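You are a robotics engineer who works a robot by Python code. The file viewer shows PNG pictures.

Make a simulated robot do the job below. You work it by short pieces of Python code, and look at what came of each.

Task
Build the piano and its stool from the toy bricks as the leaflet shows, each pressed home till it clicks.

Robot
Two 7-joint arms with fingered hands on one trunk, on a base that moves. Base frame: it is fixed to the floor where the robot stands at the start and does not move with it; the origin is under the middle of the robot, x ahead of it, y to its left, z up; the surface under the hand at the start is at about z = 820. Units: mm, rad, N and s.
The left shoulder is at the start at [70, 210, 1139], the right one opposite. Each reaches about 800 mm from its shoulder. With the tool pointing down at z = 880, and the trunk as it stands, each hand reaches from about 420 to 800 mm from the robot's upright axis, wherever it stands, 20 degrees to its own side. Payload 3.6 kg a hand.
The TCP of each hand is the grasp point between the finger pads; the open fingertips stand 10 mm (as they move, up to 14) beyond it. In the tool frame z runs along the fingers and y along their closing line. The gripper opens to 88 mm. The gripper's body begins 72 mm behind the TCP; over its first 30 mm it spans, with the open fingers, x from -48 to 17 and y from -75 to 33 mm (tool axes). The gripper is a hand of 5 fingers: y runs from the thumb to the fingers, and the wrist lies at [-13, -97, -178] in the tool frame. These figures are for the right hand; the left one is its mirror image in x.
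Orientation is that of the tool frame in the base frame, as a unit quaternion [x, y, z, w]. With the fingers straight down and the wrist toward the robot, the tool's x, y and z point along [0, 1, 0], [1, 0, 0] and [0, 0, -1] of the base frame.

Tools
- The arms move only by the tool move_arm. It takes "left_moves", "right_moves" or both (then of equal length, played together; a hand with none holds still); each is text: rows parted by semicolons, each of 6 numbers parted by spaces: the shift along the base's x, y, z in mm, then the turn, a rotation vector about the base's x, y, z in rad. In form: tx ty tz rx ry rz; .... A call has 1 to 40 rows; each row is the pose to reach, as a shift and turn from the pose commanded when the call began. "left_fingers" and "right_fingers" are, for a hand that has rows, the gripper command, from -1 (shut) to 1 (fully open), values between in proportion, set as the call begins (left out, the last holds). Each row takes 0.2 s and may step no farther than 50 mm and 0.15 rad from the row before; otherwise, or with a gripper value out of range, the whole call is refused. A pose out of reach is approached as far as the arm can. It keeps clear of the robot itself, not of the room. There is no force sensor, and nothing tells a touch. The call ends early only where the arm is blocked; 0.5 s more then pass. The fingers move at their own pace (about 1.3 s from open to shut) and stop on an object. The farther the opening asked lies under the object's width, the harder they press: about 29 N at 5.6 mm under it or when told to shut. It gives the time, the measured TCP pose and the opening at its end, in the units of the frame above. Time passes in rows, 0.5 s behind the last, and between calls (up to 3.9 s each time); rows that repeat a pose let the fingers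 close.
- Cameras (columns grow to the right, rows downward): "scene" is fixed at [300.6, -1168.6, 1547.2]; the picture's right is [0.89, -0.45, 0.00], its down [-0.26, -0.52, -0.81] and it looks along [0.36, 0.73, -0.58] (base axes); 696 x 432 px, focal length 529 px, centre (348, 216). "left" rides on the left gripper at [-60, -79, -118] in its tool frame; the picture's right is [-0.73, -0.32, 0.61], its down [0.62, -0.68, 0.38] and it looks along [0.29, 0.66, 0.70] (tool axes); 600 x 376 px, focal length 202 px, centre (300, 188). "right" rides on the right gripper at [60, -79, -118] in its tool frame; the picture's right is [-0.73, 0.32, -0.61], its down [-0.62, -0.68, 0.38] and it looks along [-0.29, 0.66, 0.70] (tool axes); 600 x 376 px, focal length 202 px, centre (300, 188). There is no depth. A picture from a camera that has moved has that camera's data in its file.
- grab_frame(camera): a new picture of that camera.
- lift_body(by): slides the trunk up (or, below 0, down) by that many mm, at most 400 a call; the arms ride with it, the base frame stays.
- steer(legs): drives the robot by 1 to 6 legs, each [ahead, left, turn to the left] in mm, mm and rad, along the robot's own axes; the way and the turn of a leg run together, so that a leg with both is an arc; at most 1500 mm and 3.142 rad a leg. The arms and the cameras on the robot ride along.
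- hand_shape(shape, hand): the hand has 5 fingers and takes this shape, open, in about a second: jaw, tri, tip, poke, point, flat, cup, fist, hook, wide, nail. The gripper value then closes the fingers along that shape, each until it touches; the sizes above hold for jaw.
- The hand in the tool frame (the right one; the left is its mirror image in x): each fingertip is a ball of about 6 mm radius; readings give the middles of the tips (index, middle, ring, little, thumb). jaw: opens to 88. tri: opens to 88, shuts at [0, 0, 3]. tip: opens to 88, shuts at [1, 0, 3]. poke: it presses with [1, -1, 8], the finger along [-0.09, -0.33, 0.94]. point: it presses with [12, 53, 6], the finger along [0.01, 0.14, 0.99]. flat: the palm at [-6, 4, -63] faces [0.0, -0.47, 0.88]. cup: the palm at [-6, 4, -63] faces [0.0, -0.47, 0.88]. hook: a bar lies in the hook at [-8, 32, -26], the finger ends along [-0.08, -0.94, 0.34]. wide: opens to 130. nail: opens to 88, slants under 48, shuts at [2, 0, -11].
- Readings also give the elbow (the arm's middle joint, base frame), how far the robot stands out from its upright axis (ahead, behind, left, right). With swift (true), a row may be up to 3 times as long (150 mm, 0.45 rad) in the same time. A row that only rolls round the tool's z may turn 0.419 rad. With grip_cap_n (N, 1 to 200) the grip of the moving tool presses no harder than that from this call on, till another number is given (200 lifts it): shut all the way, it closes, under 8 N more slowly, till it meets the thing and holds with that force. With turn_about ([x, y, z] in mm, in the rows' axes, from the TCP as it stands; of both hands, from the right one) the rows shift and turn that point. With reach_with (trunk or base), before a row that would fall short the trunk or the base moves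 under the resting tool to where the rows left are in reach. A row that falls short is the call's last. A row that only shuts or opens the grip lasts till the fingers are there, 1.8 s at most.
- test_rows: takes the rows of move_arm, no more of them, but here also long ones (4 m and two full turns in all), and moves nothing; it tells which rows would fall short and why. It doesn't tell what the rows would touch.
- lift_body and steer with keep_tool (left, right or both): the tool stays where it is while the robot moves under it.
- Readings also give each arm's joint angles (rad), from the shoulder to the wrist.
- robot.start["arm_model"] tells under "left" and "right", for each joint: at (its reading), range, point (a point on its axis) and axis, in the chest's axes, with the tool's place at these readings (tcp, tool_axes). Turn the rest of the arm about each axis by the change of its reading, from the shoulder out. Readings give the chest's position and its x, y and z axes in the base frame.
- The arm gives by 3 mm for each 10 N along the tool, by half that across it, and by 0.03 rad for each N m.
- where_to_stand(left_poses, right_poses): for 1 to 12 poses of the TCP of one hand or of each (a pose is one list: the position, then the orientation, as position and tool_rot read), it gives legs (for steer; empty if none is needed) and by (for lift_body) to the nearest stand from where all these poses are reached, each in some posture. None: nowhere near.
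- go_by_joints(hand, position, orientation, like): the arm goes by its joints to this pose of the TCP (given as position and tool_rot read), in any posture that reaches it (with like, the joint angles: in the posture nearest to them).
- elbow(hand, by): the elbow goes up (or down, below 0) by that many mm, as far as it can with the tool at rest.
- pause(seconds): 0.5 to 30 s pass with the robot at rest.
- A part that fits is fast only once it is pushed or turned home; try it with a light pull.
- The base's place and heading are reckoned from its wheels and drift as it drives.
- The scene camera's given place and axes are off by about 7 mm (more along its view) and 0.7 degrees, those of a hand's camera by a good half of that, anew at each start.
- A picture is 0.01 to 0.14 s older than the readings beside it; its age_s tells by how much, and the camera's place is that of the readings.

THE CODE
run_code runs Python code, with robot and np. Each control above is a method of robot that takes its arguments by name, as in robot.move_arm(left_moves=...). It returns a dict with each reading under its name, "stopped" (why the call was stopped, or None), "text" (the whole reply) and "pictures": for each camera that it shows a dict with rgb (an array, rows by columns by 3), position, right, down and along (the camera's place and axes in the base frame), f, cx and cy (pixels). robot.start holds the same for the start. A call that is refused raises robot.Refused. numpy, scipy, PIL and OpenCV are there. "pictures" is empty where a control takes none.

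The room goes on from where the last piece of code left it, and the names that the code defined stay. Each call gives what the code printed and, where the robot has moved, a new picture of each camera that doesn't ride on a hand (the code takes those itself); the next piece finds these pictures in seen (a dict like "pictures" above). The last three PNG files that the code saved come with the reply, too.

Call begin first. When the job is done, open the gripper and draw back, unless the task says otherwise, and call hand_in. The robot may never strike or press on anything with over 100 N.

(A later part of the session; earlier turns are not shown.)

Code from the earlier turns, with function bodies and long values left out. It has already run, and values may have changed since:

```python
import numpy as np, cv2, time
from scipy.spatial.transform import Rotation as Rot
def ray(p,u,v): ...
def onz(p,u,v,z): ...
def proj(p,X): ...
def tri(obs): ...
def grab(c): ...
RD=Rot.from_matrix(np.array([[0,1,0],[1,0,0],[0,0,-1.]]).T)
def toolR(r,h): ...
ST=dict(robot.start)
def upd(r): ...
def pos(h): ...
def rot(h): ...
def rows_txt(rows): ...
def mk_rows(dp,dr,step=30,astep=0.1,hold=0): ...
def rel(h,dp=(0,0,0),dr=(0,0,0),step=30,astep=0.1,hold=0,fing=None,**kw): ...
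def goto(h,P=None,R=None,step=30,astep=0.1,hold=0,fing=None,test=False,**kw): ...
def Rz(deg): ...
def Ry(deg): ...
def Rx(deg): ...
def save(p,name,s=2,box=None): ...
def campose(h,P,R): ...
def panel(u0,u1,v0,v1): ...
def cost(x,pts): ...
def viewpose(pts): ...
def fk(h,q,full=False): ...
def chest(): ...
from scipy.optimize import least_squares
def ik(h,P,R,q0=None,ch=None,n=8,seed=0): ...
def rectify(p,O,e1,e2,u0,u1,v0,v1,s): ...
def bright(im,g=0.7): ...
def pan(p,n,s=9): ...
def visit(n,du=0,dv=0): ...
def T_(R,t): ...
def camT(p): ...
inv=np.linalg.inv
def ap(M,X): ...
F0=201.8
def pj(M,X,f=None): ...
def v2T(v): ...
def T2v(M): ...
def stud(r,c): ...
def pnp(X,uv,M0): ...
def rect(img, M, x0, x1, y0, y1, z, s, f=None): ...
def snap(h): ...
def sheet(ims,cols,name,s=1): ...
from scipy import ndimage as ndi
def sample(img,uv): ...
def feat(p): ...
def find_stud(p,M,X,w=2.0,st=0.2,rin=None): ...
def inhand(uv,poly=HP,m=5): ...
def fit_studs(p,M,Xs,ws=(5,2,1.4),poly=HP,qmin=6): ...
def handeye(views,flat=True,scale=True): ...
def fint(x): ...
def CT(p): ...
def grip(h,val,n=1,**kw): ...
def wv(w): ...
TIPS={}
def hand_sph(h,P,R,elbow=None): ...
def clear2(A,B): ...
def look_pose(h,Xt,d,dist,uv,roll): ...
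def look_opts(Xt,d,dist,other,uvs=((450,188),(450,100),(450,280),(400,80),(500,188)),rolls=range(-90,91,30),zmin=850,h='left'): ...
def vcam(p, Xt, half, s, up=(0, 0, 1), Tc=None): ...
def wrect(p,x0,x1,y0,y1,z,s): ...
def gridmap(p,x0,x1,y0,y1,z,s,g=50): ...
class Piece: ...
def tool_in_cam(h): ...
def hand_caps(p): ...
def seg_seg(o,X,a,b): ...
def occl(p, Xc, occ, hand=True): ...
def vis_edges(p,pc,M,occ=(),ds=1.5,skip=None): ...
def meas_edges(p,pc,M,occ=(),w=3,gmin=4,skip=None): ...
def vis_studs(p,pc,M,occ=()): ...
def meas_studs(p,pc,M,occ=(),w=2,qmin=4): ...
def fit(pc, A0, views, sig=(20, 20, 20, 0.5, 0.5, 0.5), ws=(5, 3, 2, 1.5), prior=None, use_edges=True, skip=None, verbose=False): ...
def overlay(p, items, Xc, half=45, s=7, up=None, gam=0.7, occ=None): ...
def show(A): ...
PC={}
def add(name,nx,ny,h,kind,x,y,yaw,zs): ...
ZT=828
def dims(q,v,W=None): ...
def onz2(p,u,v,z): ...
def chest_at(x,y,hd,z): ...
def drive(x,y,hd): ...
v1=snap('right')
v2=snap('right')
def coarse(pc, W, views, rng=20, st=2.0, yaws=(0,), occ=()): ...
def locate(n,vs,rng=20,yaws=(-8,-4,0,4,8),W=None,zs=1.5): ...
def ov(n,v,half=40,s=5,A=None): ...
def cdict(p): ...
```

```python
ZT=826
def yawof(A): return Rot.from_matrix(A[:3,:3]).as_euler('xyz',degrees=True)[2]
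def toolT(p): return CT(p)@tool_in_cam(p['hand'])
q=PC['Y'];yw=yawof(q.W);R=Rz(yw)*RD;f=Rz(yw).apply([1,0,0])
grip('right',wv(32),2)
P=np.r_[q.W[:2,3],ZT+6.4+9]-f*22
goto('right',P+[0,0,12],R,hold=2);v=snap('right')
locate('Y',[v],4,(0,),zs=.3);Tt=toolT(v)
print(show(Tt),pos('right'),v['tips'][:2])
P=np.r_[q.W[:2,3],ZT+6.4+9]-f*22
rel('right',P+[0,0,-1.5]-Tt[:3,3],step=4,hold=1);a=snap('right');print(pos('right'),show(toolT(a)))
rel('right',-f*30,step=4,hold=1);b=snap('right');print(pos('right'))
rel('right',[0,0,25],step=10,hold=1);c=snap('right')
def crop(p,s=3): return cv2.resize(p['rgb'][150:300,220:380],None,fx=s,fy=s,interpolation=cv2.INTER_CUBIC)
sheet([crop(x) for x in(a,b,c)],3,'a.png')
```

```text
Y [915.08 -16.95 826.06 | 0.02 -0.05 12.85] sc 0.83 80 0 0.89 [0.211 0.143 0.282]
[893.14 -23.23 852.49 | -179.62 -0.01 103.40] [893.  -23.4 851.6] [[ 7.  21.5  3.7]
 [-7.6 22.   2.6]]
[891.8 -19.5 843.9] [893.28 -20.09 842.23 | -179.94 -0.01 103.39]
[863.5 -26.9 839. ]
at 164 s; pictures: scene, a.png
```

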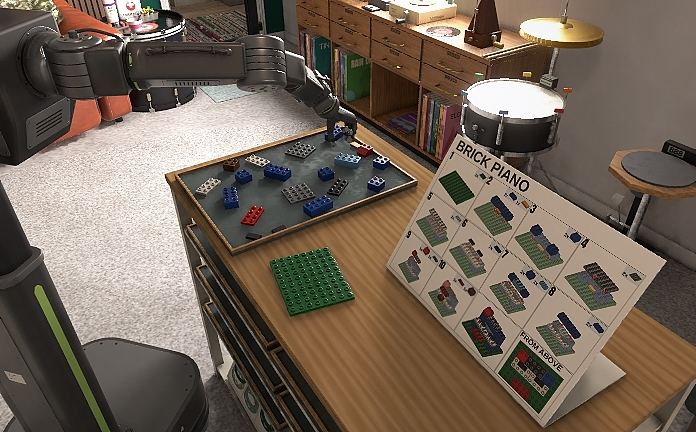

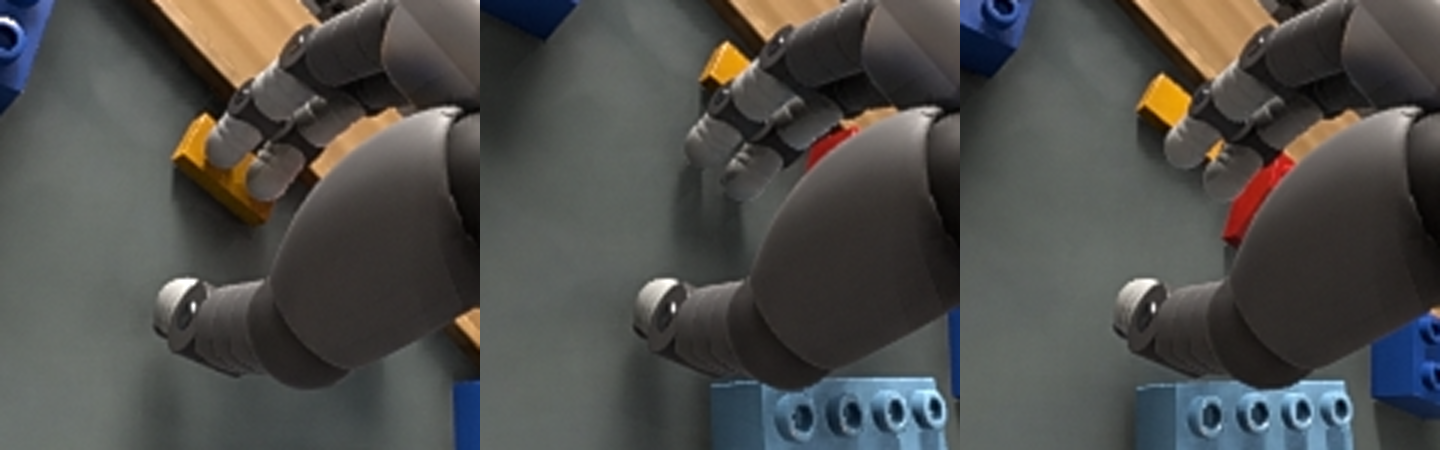

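```python
goto('right',[905,-20,885],Rz(13)*RD,hold=1);v=snap('right');locate('Y',[v],10,zs=.3)
upd(robot.hand_shape(shape='poke',hand='right'));print(ST['right_fingertips'],ST['right_grip_width'])
a=snap('right')
grip('right',-1,8);print(ST['right_fingertips'],ST['right_grip_width']);b=snap('right')
sheet([crop(x) for x in(v,a,b)],3,'a.png')
```

```text
Y [915.77 -14.87 826.04 | -0.02 -0.06 14.69] sc 0.95 95 0 0.93 [0.168 0.141 0.286]
[[1.3, 6.2, 3.5], [-8.3, -3.0, -34.8], [-20.4, -6.6, -43.3], [-33.1, -6.6, -45.4], [9.5, 1.5, -32.2]] 0.0
[[2.4, 0.8, 2.9], [-7.6, -4.0, -39.5], [-21.0, -5.9, -46.7], [-31.2, -8.1, -52.5], [6.3, -1.4, -33.9]] 0.0
at 169 s; pictures: scene, a.png
```

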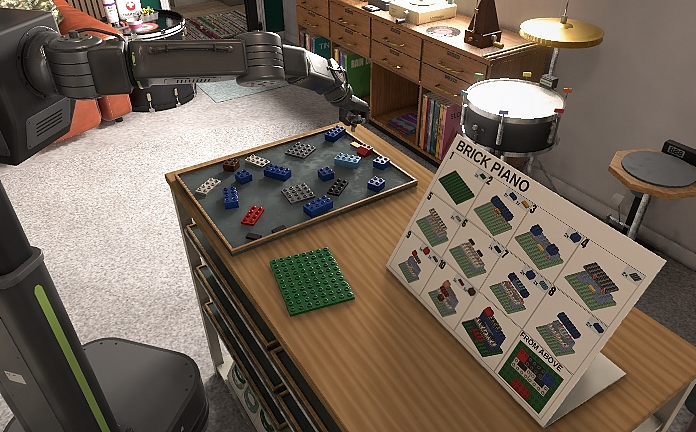

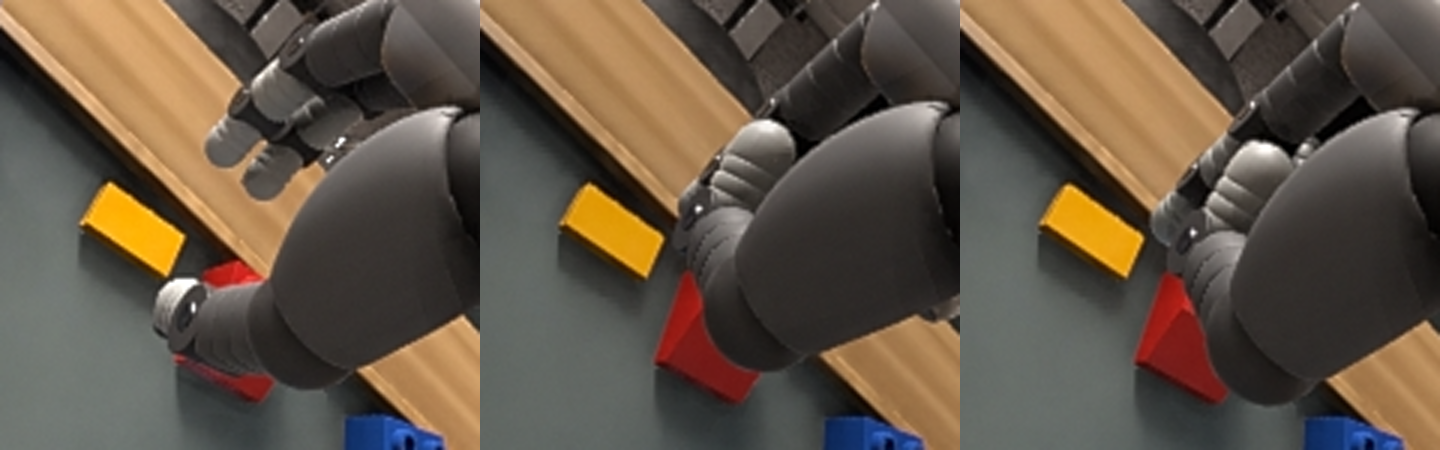

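```python
yw=yawof(q.W);R=Rz(yw)*Ry(-22)*RD;f=Rz(yw).apply([1,0,0]);ball=np.array([2,0.5,3.])
P=np.r_[q.W[:2,3],ZT+6.4+6]+f*2-R.apply(ball)
goto('right',P+[0,0,12],R,hold=2);v=snap('right');Tt=toolT(v);print(show(Tt),P)
rel('right',P+[0,0,-1.5]-Tt[:3,3],step=4,hold=1);a=snap('right');print(pos('right'),show(toolT(a)),ST['right_fingertips'][0])
rel('right',-f*6,step=2,hold=1);b=snap('right');print(pos('right'),ST['right_fingertips'][0])
sheet([crop(x) for x in(v,a,b)],3,'a.png')
```

```text
[915.94 -17.39 854.05 | 158.07 0.21 104.51] [916.677 -16.698 840.994]
[917.2 -16.4 839.4] [918.06 -15.77 839.65 | 158.00 0.08 104.48] [2.4, 0.8, 2.9]
[910.6 -16.2 840.5] [0.8, -0.1, 2.8]
at 172 s; pictures: scene, a.png
```

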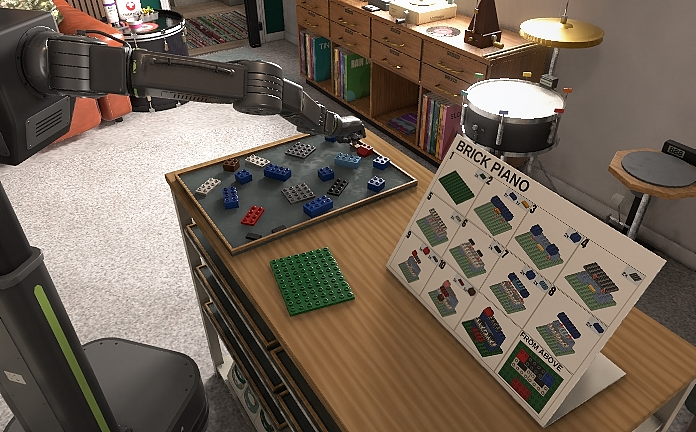

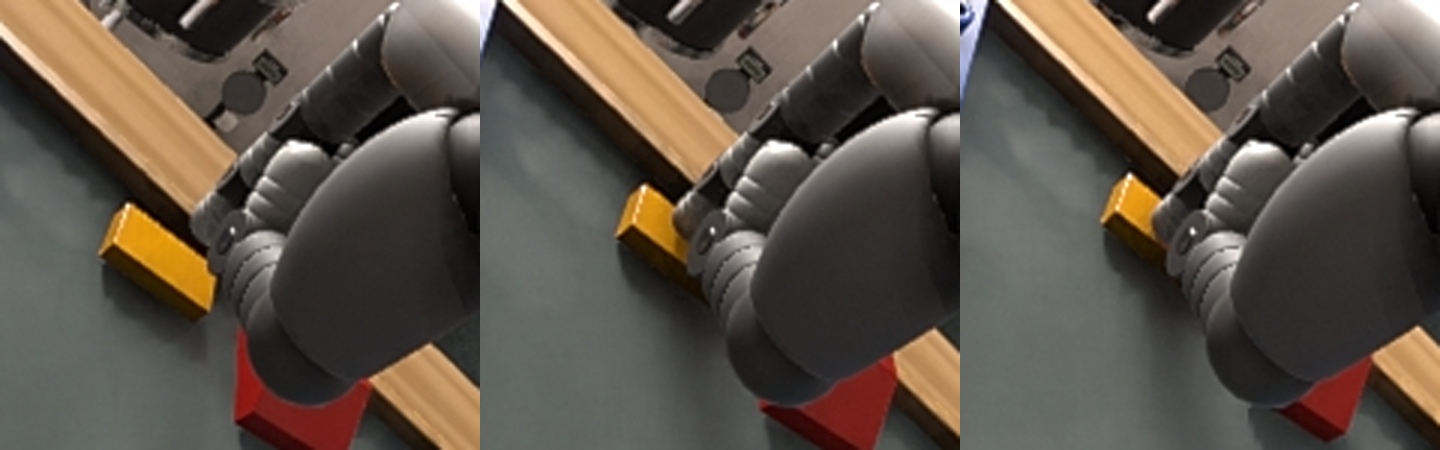

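```python
rel('right',[0,0,3],step=3);rel('right',f*7+[0,0,0],step=4,hold=1);z0=pos('right')[2];print(pos('right'))
ims=[]
for i in range(1,8):
    rel('right',[0,0,-1],hold=1);a=snap('right');print(i,pos('right'),toolT(a)[2,3].round(2),a['tips'][0]);ims.append(cv2.resize(a['rgb'][190:250,250:320],None,fx=5,fy=5,interpolation=cv2.INTER_CUBIC))
rel('right',-f*6,step=2,hold=1);a=snap('right');print(pos('right'),ST['right_fingertips'][0]);ims.append(cv2.resize(a['rgb'][190:250,250:320],None,fx=5,fy=5,interpolation=cv2.INTER_CUBIC))
sheet(ims,4,'a.png')
```

```text
[917.  -14.6 842.6]
1 [919.2 -13.7 841.1] 841.2 [ 0.8 -0.1  2.8]
2 [919.5 -13.9 840.6] 840.71 [ 0.8 -0.1  2.8]
3 [917.9 -14.4 838. ] 840.41 [ 0.8 -0.1  2.8]
4 [919.2 -14.5 839. ] 839.3 [ 0.8 -0.1  2.8]
5 [919.  -14.6 838.6] 838.91 [ 0.8 -0.1  2.8]
6 [916.6 -16.5 839.4] 838.97 [ 0.8 -0.1  2.8]
7 [917.8 -16.  838.7] 837.32 [ 0.8 -0.1  2.8]
[913.4 -16.4 837.5] [1.7, 1.3, 3.1]
at 178 s; pictures: scene, a.png
```

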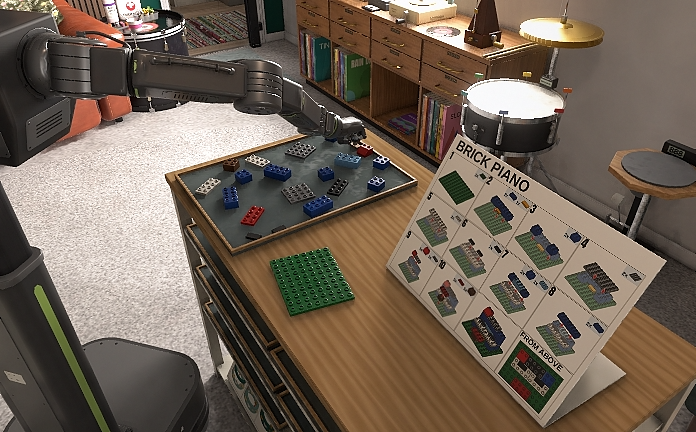

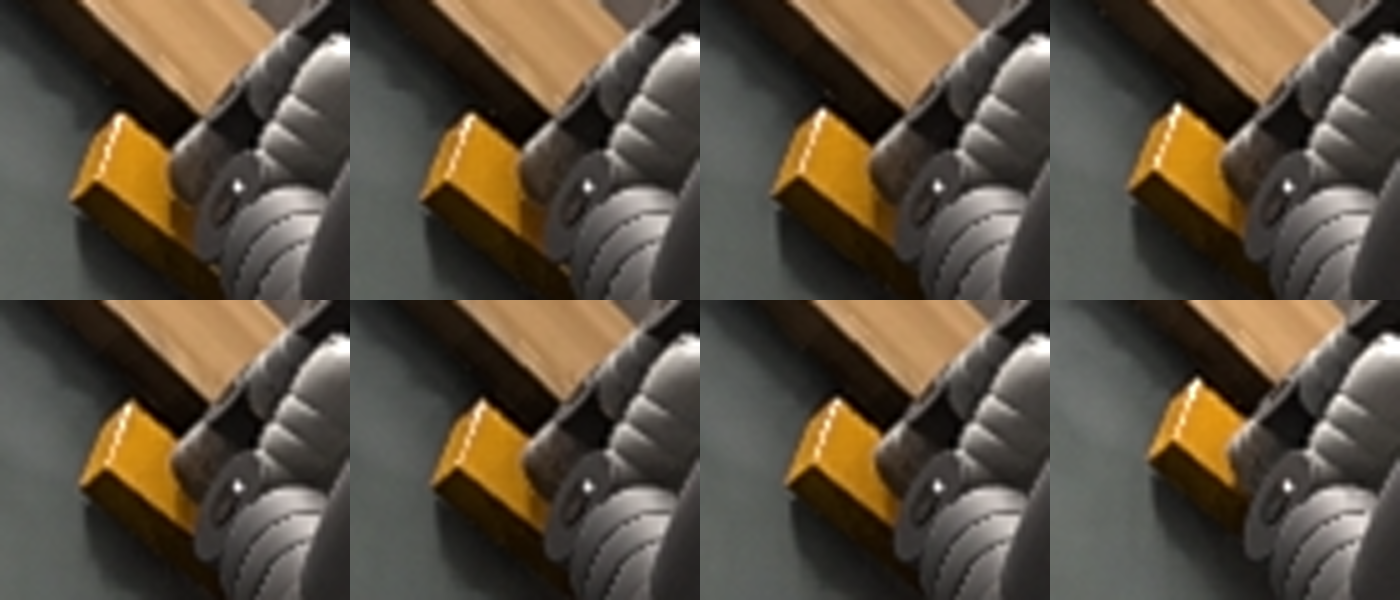

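```python
rel('right',[0,0,16],step=6,hold=1);v=snap('right');locate('Y',[v],6,zs=.3)
yw=yawof(q.W);f=Rz(yw).apply([1,0,0]);ball=np.array([1.4,0.3,2.9])
Tt=toolT(v);P=np.r_[q.W[:2,3],ZT+6.4+6]+f*10.3-Tt[:3,:3]@ball
rel('right',P+[0,0,4]-Tt[:3,3],step=4,hold=1);a=snap('right');print(P,show(toolT(a)))
rel('right',[0,0,-8],step=2,hold=1);b=snap('right');print(show(toolT(b)))
rel('right',-f*8,step=2,hold=1);c=snap('right');print(show(toolT(c)))
def zoom(p,s=5,box=(250,190,320,250)): return cv2.resize(p['rgb'][box[1]:box[3],box[0]:box[2]],None,fx=s,fy=s,interpolation=cv2.INTER_CUBIC)
sheet([zoom(x) for x in(v,a,b,c)],4,'a.png')
```

```text
Y [915.42 -15.69 826.17 | -0.02 -0.06 8.92] sc 0.77 92 0 0.91 [0.337 0.141 0.266]
[924.626 -15.785 840.983] [924.78 -16.59 846.52 | 158.11 0.18 104.54]
[926.35 -16.89 837.90 | 158.07 0.17 104.57]
[917.37 -19.50 837.37 | 158.13 0.17 104.57]
at 183 s; pictures: scene, a.png
```

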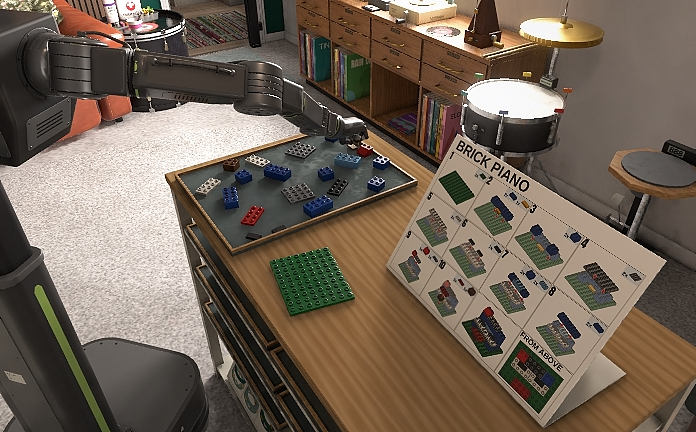

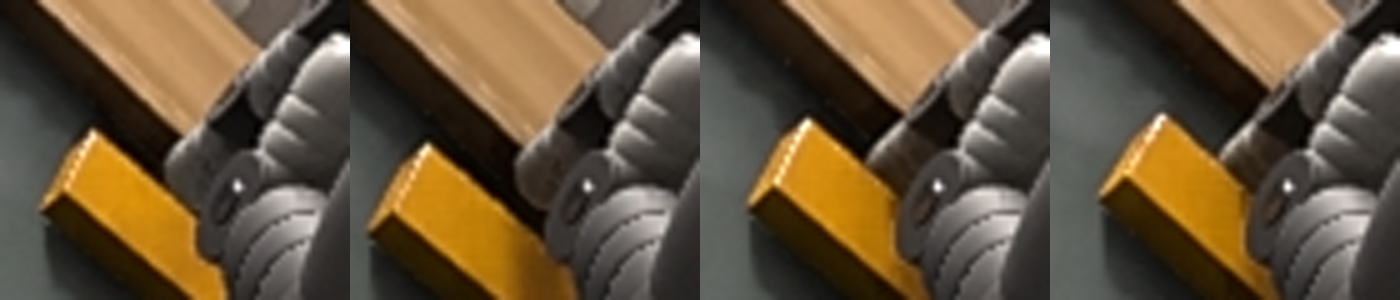

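```python
rel('right',-f*25,step=3,hold=1);rel('right',f*3+[0,0,20],step=5)
goto('right',[885,-20,880],Rz(10)*RD)
upd(robot.hand_shape(shape='tip',hand='right'));grip('right',wv(30),6)
v=snap('right');W=q.W.copy();W[:2,3]-=f[:2]*32;locate('Y',[v],10,yaws=range(-30,31,6),W=W,zs=.3)
sheet([crop(v),cv2.resize(ov('Y',v),(480,450))],2,'a.png')
```

```text
Y [878.79 -18.66 825.97 | -0.02 -0.05 0.76] sc 0.91 90 0 0.9 [0.152 0.126 0.286]
at 192 s; pictures: scene, a.png
```

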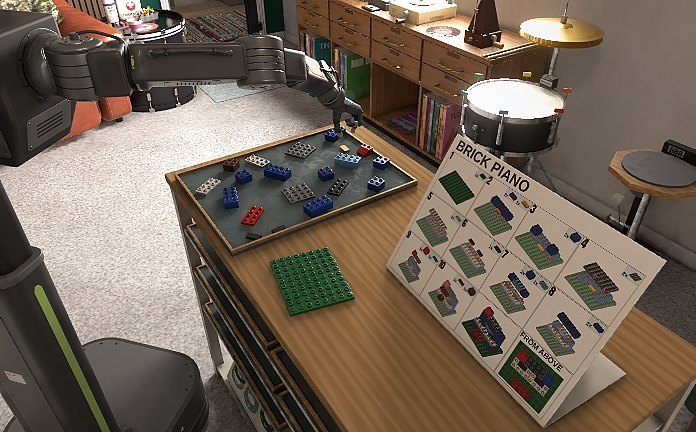

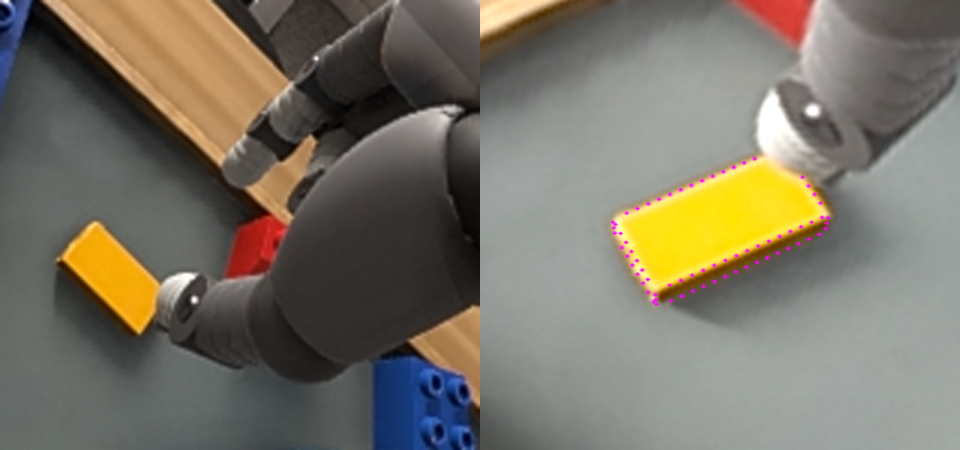

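```python
def in_tool(p,A): return inv(toolT(p))@A
RDm=T_(RD,[0,0,0])
def hand_frame(p):  # tool frame turned so that x=along closing line to the fingers, y=left, z=up
    return toolT(p)@inv(RDm)
upd(robot.hand_shape(shape='tri',hand='right'));grip('right',wv(26),6)
yw=yawof(q.W);R=Rz(yw)*RD
goto('right',np.r_[q.W[:2,3],ZT+9+14],R,hold=2);v=snap('right');locate('Y',[v],4,(0,),zs=.1)
d=np.r_[q.W[:2,3],ZT+9+3]-toolT(v)[:3,3];print(d)
rel('right',d,step=4,hold=1)
ims=[];FL=[]
for i in range(8):
    if i:rel('right',[0,0,-1],hold=1)
    a=snap('right');C=inv(hand_frame(a))@CT(a);A0=inv(hand_frame(a))@q.W
    A,inf=fit(q,A0,[(a,inv(C),[])],sig=(.05,.05,5,.003,.003,.02),ws=(3,2,1.5),prior=T_(A0[:3,:3],[0,0,A0[2,3]]))
    FL.append(a);print(i,toolT(a)[:3,3],show(A),inf['ne'],a['tips'][[0,1,4],2]);ims.append(zoom(a,5,(260,195,330,255)))
sheet(ims,4,'a.png')
```

```text
Y [879.16 -19.01 825.99 | 0.04 -0.02 -1.00] sc 0.88 66 0 0.94 [0.115 0.112 0.1  ]
[ -0.345   0.26  -10.016]
0 [879.394 -19.459 837.398] [0.01 0.03 -13.33 | 0.42 -0.38 -0.97] 70 [3.3 2.6 2. ]
1 [879.034 -19.419 837.274] [0.02 0.03 -12.62 | 0.41 -0.29 -1.05] 70 [3.3 2.6 2. ]
2 [879.686 -19.223 838.668] [0.00 0.01 -12.15 | 0.38 -0.11 -0.96] 71 [3.3 2.6 2. ]
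3 [879.621 -19.003 838.582] [0.00 0.01 -11.76 | 0.37 -0.11 -0.89] 71 [3.3 2.6 2. ]
4 [879.749 -18.91  838.424] [-0.00 -0.00 -11.81 | 0.33 -0.06 -0.79] 71 [3.3 2.9 2. ]
5 [879.628 -18.62  838.334] [-0.03 -0.04 -11.62 | 0.31 -0.04 -0.68] 71 [3.3 2.9 2. ]
6 [878.851 -18.278 837.137] [0.00 0.00 -10.68 | 0.27 0.18 -1.02] 72 [3.3 2.9 2. ]
7 [878.667 -18.467 837.143] [0.02 0.02 -10.40 | 0.20 0.22 -1.28] 72 [3.3 2.9 2. ]
at 201 s; pictures: scene, a.png
```

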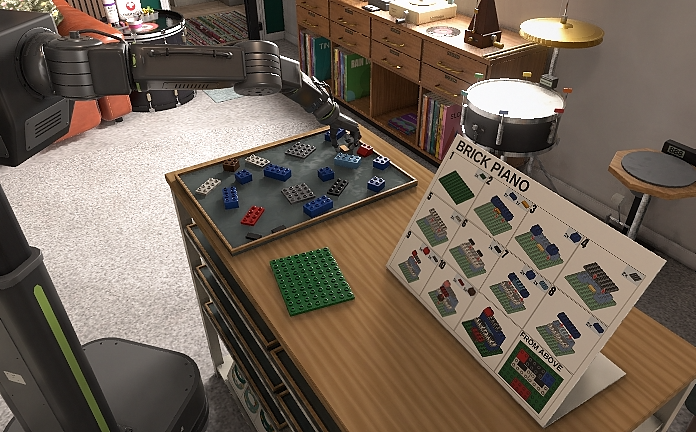

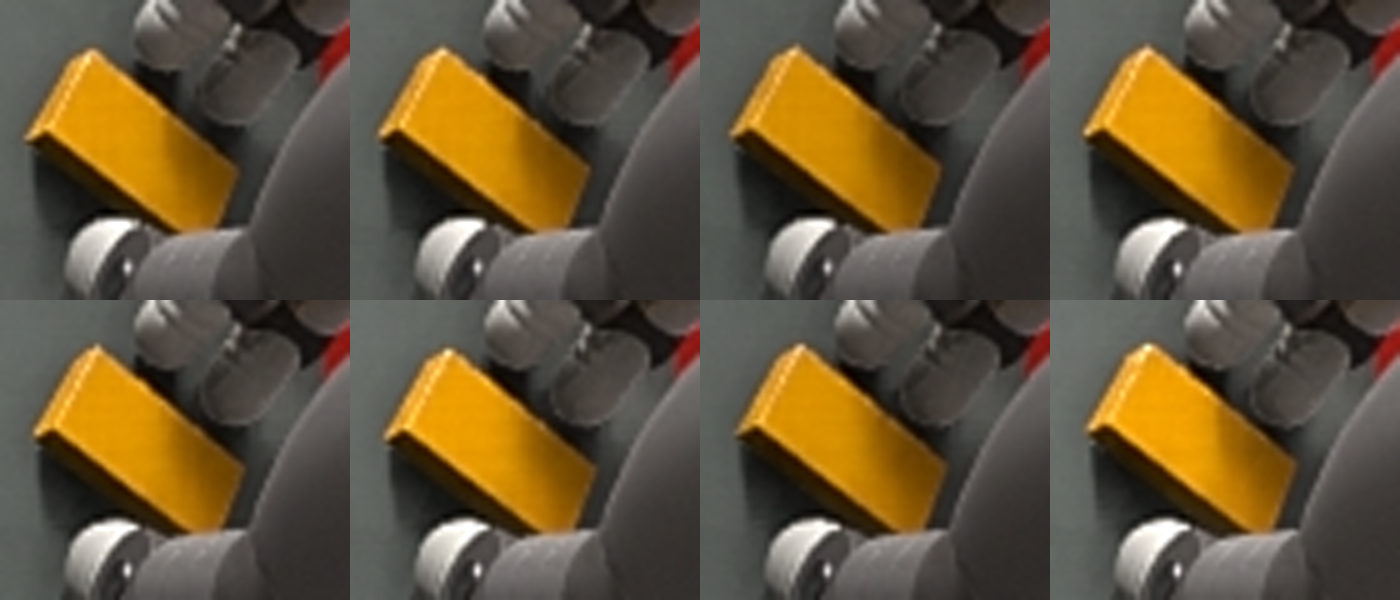

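```python
def trk(a):
    C=inv(hand_frame(a))@CT(a);A0=inv(hand_frame(a))@q.W
    A,inf=fit(q,A0,[(a,inv(C),[])],sig=(.05,.05,5,.003,.003,.02),ws=(3,2,1.5),prior=T_(A0[:3,:3],[0,0,A0[2,3]]));return A
for i in range(5):
    rel('right',[0,0,4],hold=1);a=snap('right');print('up',i,toolT(a)[:3,3],show(trk(a)),ST['chest position'])
for i in range(13):
    rel('right',[0,0,-1],hold=1);a=snap('right');print(i,toolT(a)[:3,3],show(trk(a)),ST['chest position'])
```

```text
up 0 [880.16  -19.541 837.647] [0.00 0.01 -11.55 | 0.39 0.00 -0.86] [92.7, -63.9, 1210.1]
up 1 [879.083 -19.904 838.787] [0.01 0.01 -12.18 | 0.47 -0.16 -1.00] [94.8, -63.9, 1210.7]
up 2 [879.498 -19.019 841.231] [0.01 0.01 -15.67 | 0.44 -0.32 -1.14] [95.0, -64.0, 1210.8]
up 3 [877.412 -19.147 845.318] [0.01 0.02 -19.68 | 0.55 -0.35 -2.12] [94.9, -64.0, 1210.8]
up 4 [879.144 -19.631 849.536] [0.01 0.02 -23.35 | 0.46 -0.22 -2.15] [94.9, -64.0, 1210.9]
0 [879.345 -19.621 849.532] [0.01 0.01 -23.55 | 0.48 -0.24 -1.81] [95.0, -63.9, 1210.8]
1 [879.669 -20.637 848.251] [0.02 0.03 -22.25 | 0.50 -0.32 -2.37] [94.9, -63.9, 1210.8]
2 [878.57  -19.258 846.931] [0.03 0.04 -21.23 | 0.44 -0.30 -2.49] [95.0, -63.9, 1210.8]
3 [879.611 -19.245 845.102] [0.01 0.01 -20.98 | 0.46 -0.32 -1.41] [95.0, -64.0, 1210.8]
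4 [879.575 -19.93  843.989] [0.00 -0.00 -18.63 | 0.42 -0.23 -1.64] [95.0, -63.9, 1210.8]
5 [878.118 -20.249 842.946] [0.02 0.04 -17.79 | 0.40 -0.19 -2.14] [95.0, -63.9, 1210.8]
6 [878.097 -20.479 842.747] [0.03 0.05 -17.58 | 0.36 -0.18 -2.47] [95.0, -63.9, 1210.8]
7 [879.227 -20.189 841.353] [0.03 0.04 -16.11 | 0.39 -0.20 -2.38] [95.0, -63.9, 1210.8]
8 [879.544 -19.327 841.234] [0.01 0.01 -14.27 | 0.41 -0.22 -2.59] [95.0, -63.9, 1210.8]
9 [878.678 -19.292 841.103] [0.01 0.02 -13.03 | 0.35 -0.28 -2.00] [95.0, -63.9, 1210.8]
10 [878.036 -19.86  838.508] [0.03 0.05 -12.56 | 0.35 -0.30 -1.57] [95.0, -63.9, 1210.8]
11 [878.889 -19.998 837.364] [0.01 0.02 -11.05 | 0.29 -0.30 -1.49] [93.7, -63.7, 1211.3]
12 [879.005 -19.896 837.374] [0.02 0.03 -11.21 | 0.29 -0.30 -1.41] [93.8, -63.7, 1211.3]
at 211 s; pictures: scene
```

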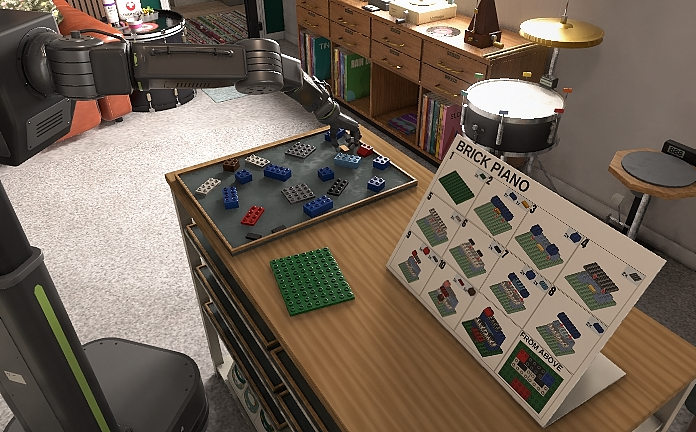

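```python
rel('right',[0,0,8],step=4,hold=1)
def tipov(p,s=8,box=(262,175,332,275)):
    im=bright(zoom(p,s,box),0.7).copy();Mt=tool_in_cam(p['hand'])
    for i in(0,1,4):
        c=ap(Mt,p['tips'][i]);d=c/np.linalg.norm(c);e1=np.cross(d,[0,1,0]);e1/=np.linalg.norm(e1);e2=np.cross(d,e1)
        for t in np.arange(0,6.28,.2):
            u=(pj(np.eye(4),c+6*(np.cos(t)*e1+np.sin(t)*e2))-box[:2])*s;cv2.circle(im,(int(u[0]),int(u[1])),1,(255,0,0),-1)
    return im
sheet([tipov(TIPS['tri',32],7),tipov(TIPS['tri',16],7),tipov(TIPS['nail',16],7)],3,'a.png')
```

```text
at 212 s; pictures: scene, a.png
```

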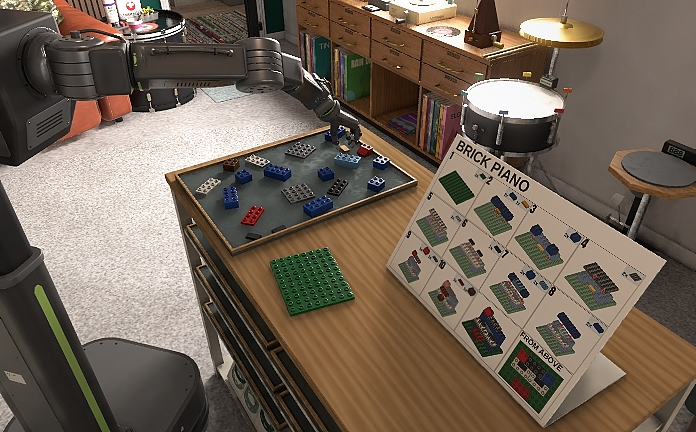

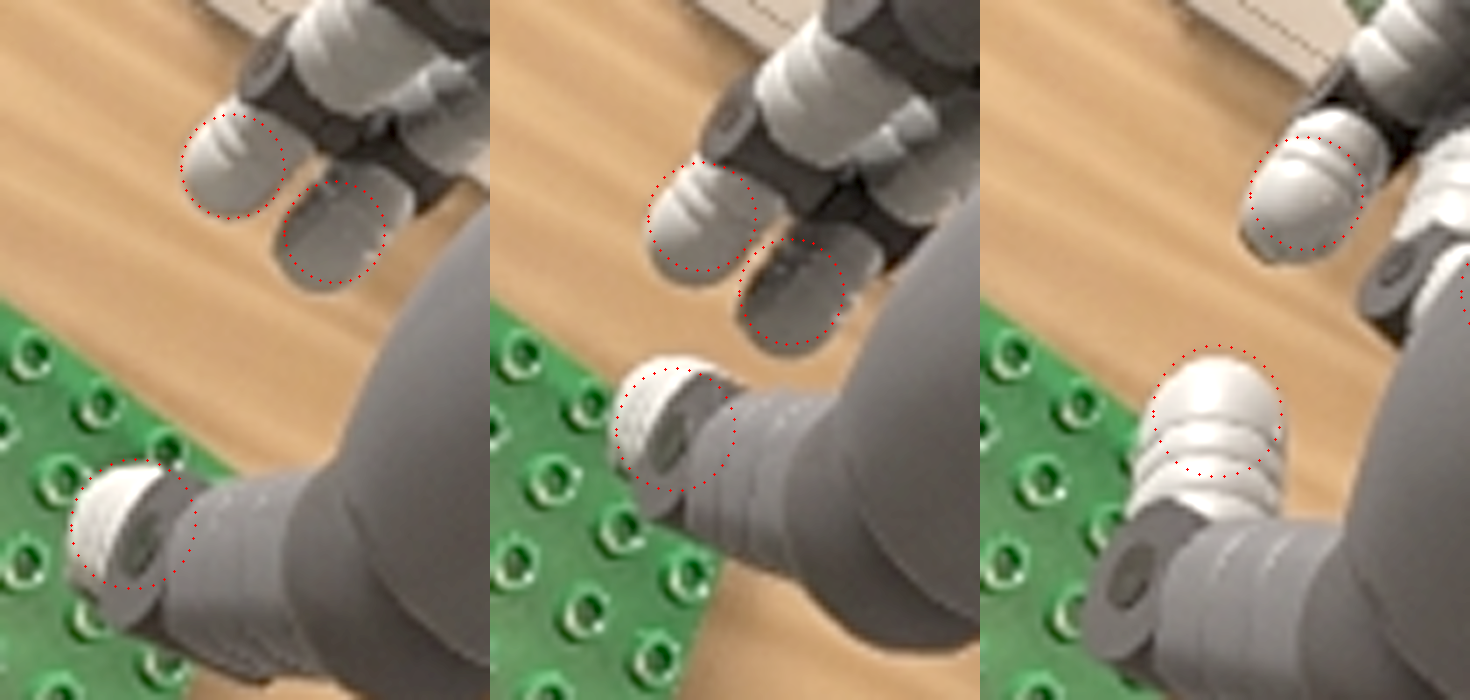

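```python
a=snap('right');print(toolT(a)[:3,3],show(trk(a)))
rel('right',[0,0,-6],step=3,hold=1);a=snap('right');print(toolT(a)[:3,3],show(trk(a)))
grip('right',-1,4,grip_cap_n=10);b=snap('right');print(ST['right_grip_width'],ST['right_fingertips'],show(trk(b)))
rel('right',[0,0,30],step=6,hold=1);c=snap('right');print(ST['right_grip_width'],ST['right_fingertips'])
def inhand_fit(q,p,G0,sig=(3,3,1.5,.1,.1,.1),ws=(4,3,2,1.5)):
    C=inv(CT(p))@hand_frame(p)
    return fit(q,G0,[(p,C,[])],sig=sig,ws=ws)
G,inf=inhand_fit(q,c,T_(np.eye(3),[0,0,-12]));print(show(G),inf)
sheet([zoom(x,6,(260,190,330,260)) for x in(a,b,c)]+[ov('Y',c,30,7,hand_frame(c)@G)],4,'a.png',.9)
```

```text
[879.229 -20.534 845.809] [0.02 0.02 -19.78 | 0.48 -0.30 -2.58]
[880.364 -18.246 838.058] [0.00 0.01 -13.99 | 0.38 -0.34 -0.73]
0.0 [[6.2, -1.1, 0.7], [-7.5, -4.0, -0.4], [-21.1, -5.4, -50.7], [-29.4, -6.9, -56.1], [0.2, 5.8, -2.7]] [0.01 0.02 -15.42 | 0.43 -0.25 -1.33]
0.0 [[6.2, -1.1, 0.7], [-7.5, -4.0, -0.4], [-20.3, -3.6, -55.4], [-31.6, -4.7, -58.9], [0.2, 5.8, -2.7]]
[2.51 -0.18 -11.55 | -1.65 -1.07 3.37] {'ne': 13, 'ns': 0, 'inl': 0.85, 'sd': array([0.828, 1.033, 1.438, 4.998, 2.915, 2.842]), 'cost': np.float64(4.98886674854307)}
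at 216 s; pictures: scene, a.png
```

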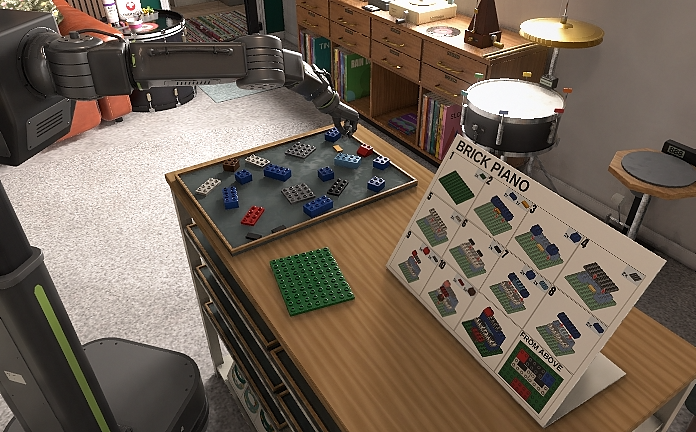

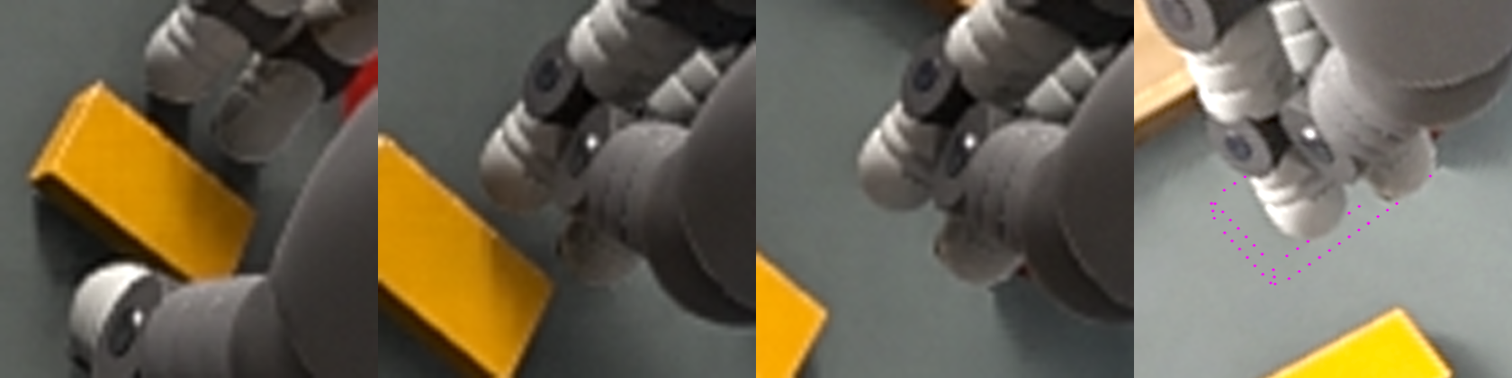

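```python
grip('right',wv(40),2);upd(robot.hand_shape(shape='nail',hand='right'));grip('right',wv(28),6)
rel('right',[-15,0,-5],hold=1)
v=snap('right');W=q.W.copy();W[0,3]-=15;locate('Y',[v],14,yaws=range(-30,31,6),W=W,zs=.3)
yw=yawof(q.W);R=Rz(yw)*RD
goto('right',np.r_[q.W[:2,3]-Rz(yw).apply([0,1.5,0])[:2],ZT+12],R,hold=2);v=snap('right');locate('Y',[v],4,(0,),zs=.1)
print(show(inv(hand_frame(v))@q.W),v['tips'][[0,4]],ST['right_grip_width'])
sheet([crop(v),cv2.resize(ov('Y',v),(480,450))],2,'a.png')
```

```text
Y [863.43 -11.00 825.94 | 0.01 -0.05 -3.11] sc 0.90 96 0 0.93 [0.161 0.121 0.276]
Y [863.85 -11.88 826.00 | 0.03 -0.03 -3.30] sc 0.86 68 0 0.91 [0.102 0.105 0.099]
[-0.95 1.01 -12.00 | -0.06 0.01 -0.11] [[  1.5  20.5 -10.9]
 [  1.8 -19.4 -11.1]] 27.6
at 223 s; pictures: scene, a.png
```

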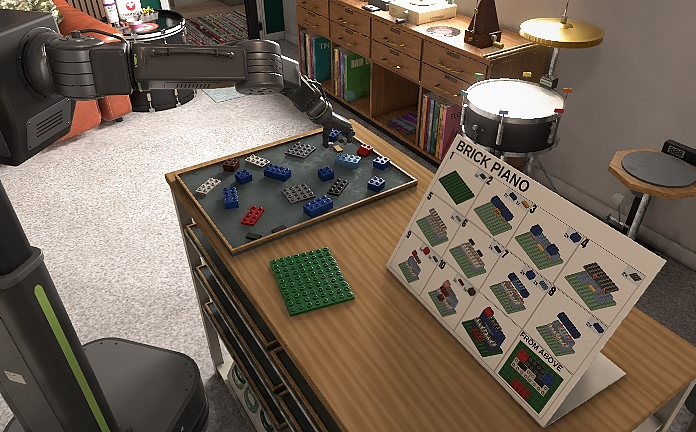

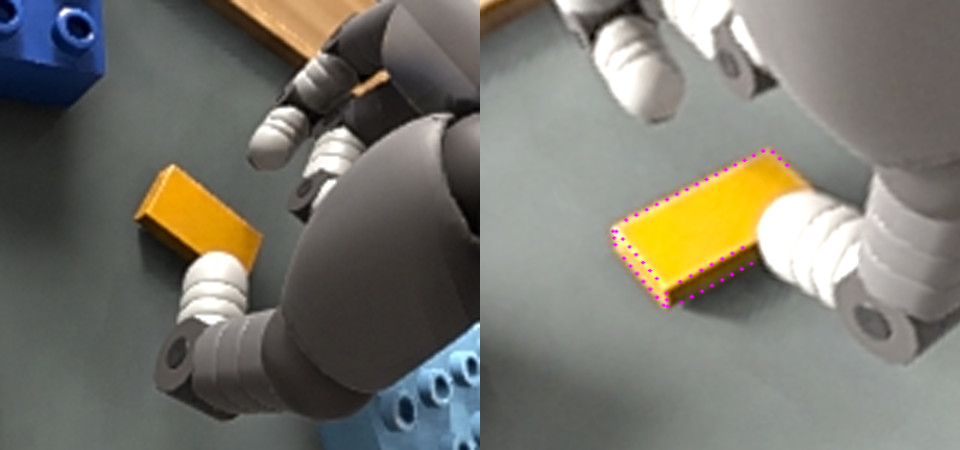

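```python
rel('right',[-0.7,-0.3,-17],step=4,hold=1);a=snap('right');print(toolT(a)[:3,3],a['tips'][[0,4]])
grip('right',-1,4,grip_cap_n=5);b=snap('right');print(toolT(b)[:3,3],ST['right_grip_width'],b['tips'][[0,4]])
rel('right',[0,0,32],step=8,hold=1);c=snap('right');print(ST['right_grip_width'],c['tips'][[0,4]])
G,inf=inhand_fit(q,c,T_(np.eye(3),[0,1.5,4.5]));print(show(G),inf)
sheet([zoom(x,6,(270,190,340,260)) for x in(a,b,c)]+[ov('Y',c,30,7,hand_frame(c)@G)],4,'a.png',.9)
```

```text
[863.54  -13.223 823.509] [[  1.5  20.5 -10.9]
 [  1.8 -19.4 -11.1]]
[863.221 -13.28  823.557] 6.5 [[  3.6   5.6 -11.4]
 [  2.  -11.5 -11.3]]
0.0 [[  4.2  -0.3 -11.3]
 [  1.3  -6.6 -12.6]]
[2.72 2.33 4.76 | -1.08 -4.66 -0.41] {'ne': 16, 'ns': 0, 'inl': 0.88, 'sd': array([0.888, 0.876, 1.484, 3.986, 2.711, 2.326]), 'cost': np.float64(4.45127987273841)}
at 228 s; pictures: scene, a.png
```

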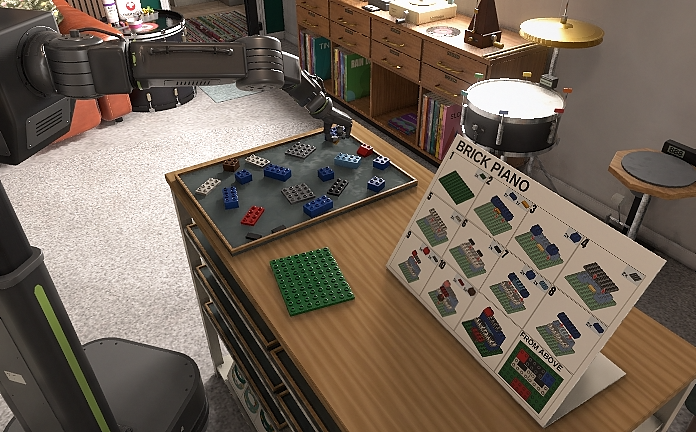

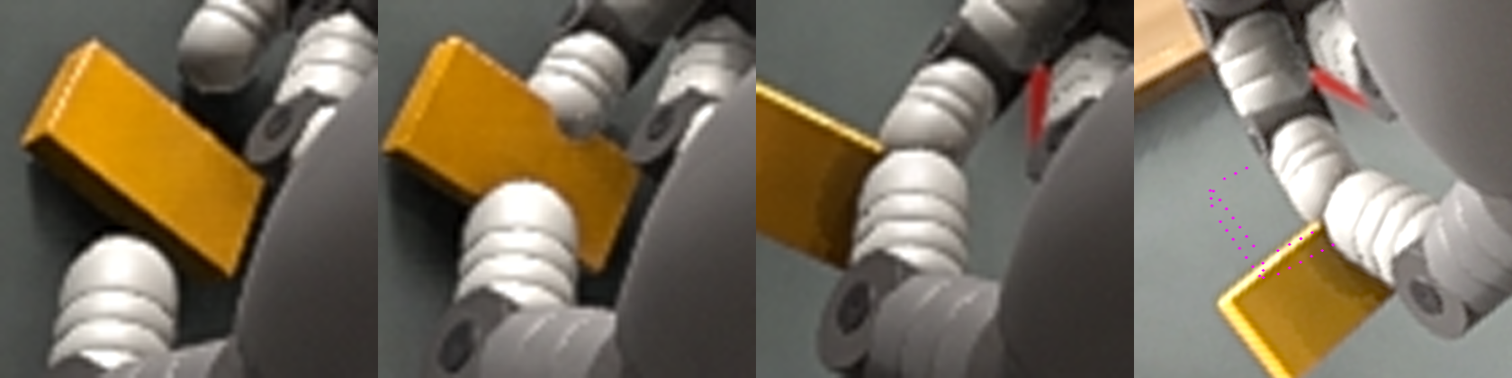

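```python
c=snap('right');s=grab('scene')
sheet([bright(zoom(b,7,(255,180,355,280))),bright(zoom(c,7,(235,180,335,280)))],2,'a.png')
save(s,'b.png',8,(310,105,390,175))
```

```text
at 228 s; pictures: a.png, b.png
```

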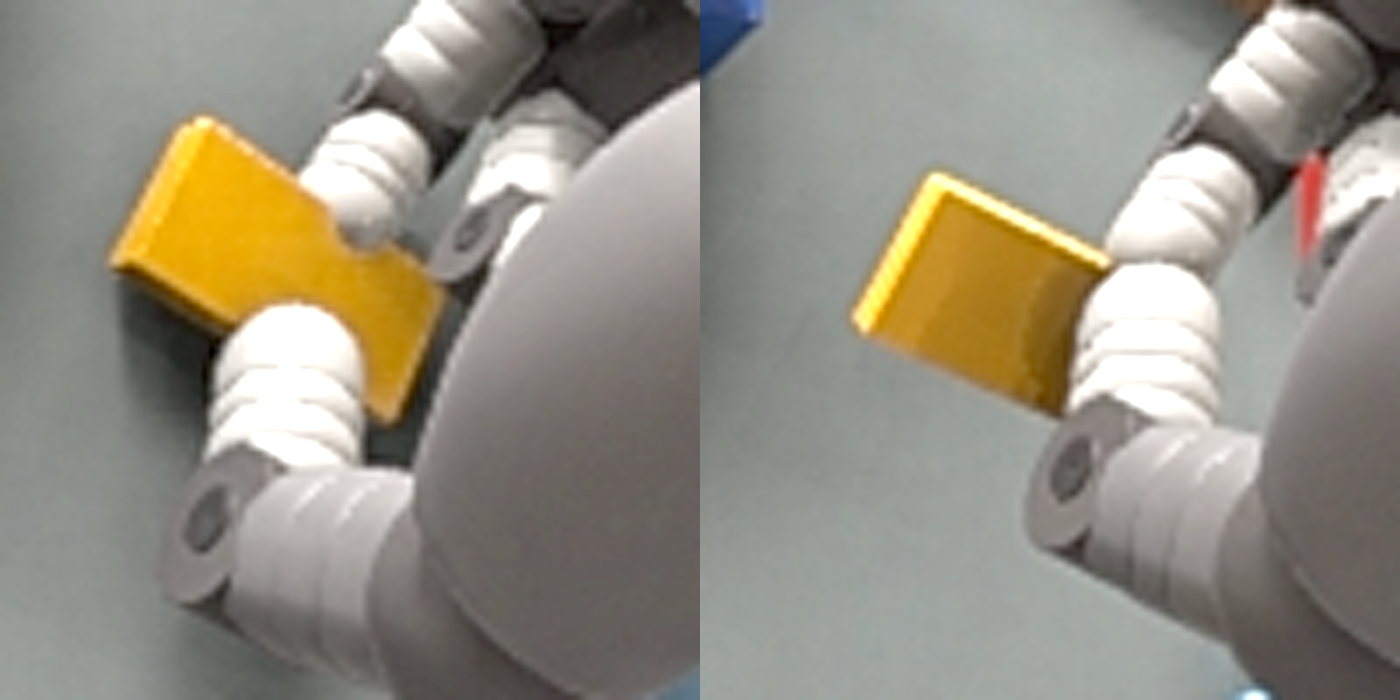

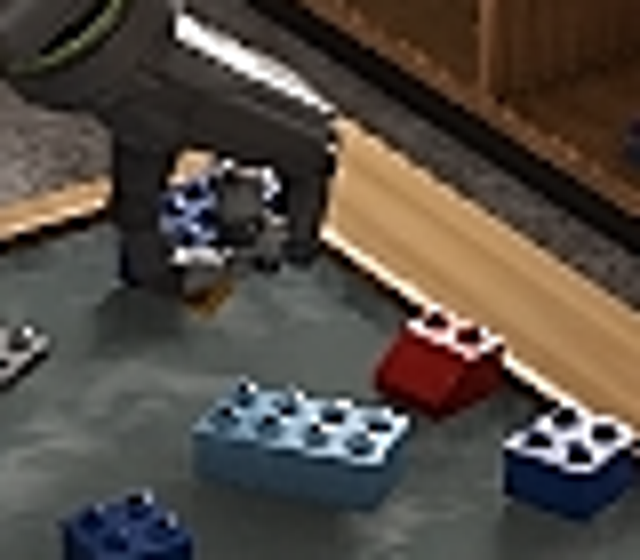

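```python
C=inv(CT(c))@hand_frame(c)
def px(u,v): return [235+(u-700)/7,180+v/7]
a_,b_,h_=q.a,q.b,q.h
Xs=np.array([[a_,b_,h_],[-a_,b_,h_],[a_,b_,0],[-a_,b_,0]]);U=np.array([px(946,192),px(870,335),px(932,172),px(852,320)])
def f(v):
    M=C@v2T(v);r=(pj(M,Xs)-U).ravel()
    for X1,X2,u in(([a_,b_,0],[a_,-b_,0],px(1105,257)),([-a_,b_,h_],[-a_,-b_,h_],px(1058,412))):
        p1,p2=pj(M,np.array([X1,X2]));t=(p2-p1)/np.linalg.norm(p2-p1);r=np.r_[r,(u[0]-p1[0])*t[1]-(u[1]-p1[1])*t[0]]
    return r
o=least_squares(f,[0,2,2,0,-.7,0]);print(show(v2T(o.x)),o.fun)
G,inf=inhand_fit(q,c,v2T(o.x),sig=(5,5,5,.3,.3,.3),ws=(2,1.5));print(show(G),inf,ap(G,q.V)[:,2].min())
Gb,inf=inhand_fit(q,b,T_(Ry(-15),[0,2,5]),sig=(5,5,5,.3,.3,.3));print(show(Gb),inf)
sheet([ov('Y',c,30,7,hand_frame(c)@G),ov('Y',b,30,7,hand_frame(b)@Gb)],2,'a.png')
```

```text
[-4.61 8.13 -4.74 | -0.11 -34.81 14.30] [ 0.194 -0.341 -0.068  0.4   -0.415  0.334  0.331 -0.522 -0.03   0.167]
[-6.10 8.43 -1.67 | -4.87 -40.04 13.72] {'ne': 57, 'ns': 0, 'inl': 0.98, 'sd': array([0.263, 0.315, 0.983, 1.455, 1.281, 0.659]), 'cost': np.float64(4.469368649978547)} -7.787227685518736
[-0.80 3.34 5.83 | -8.24 -19.59 8.44] {'ne': 22, 'ns': 0, 'inl': 1.0, 'sd': array([0.699, 1.334, 4.236, 7.762, 6.866, 1.015]), 'cost': np.float64(2.1839892980046938)}
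at 228 s; pictures: a.png
```

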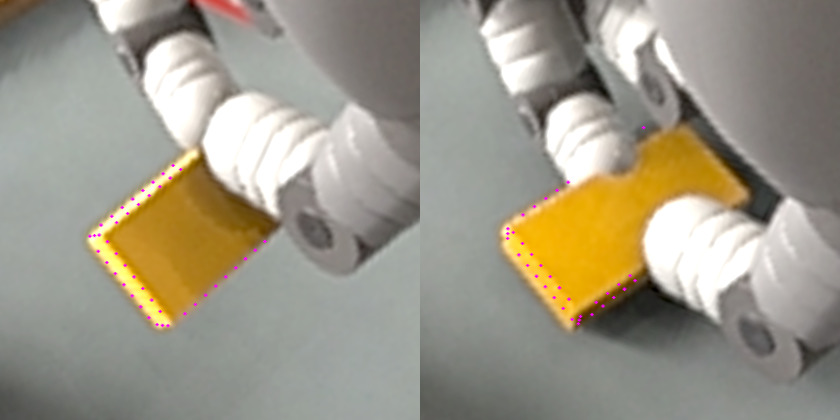

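```python
print(toolT(c)[:3,3])
rel('right',[0,0,832.5-toolT(c)[2,3]],step=5,hold=1);a=snap('right')
grip('right',wv(30),4);b=snap('right')
rel('right',[0,0,12],step=5,hold=1);v=snap('right')
W=q.W.copy();W[0,3]-=5;W[1,3]+=6;locate('Y',[v],12,yaws=range(-30,31,6),W=W,zs=.3)
sheet([zoom(x,5,(250,180,340,270)) for x in(a,b,v)],3,'a.png')
```

```text
[863.454 -13.491 852.02 ]
Y [847.48 -10.57 826.23 | -0.01 -0.01 10.70] sc 0.76 57 0 0.89 [0.144 0.157 0.294]
at 232 s; pictures: scene, a.png
```

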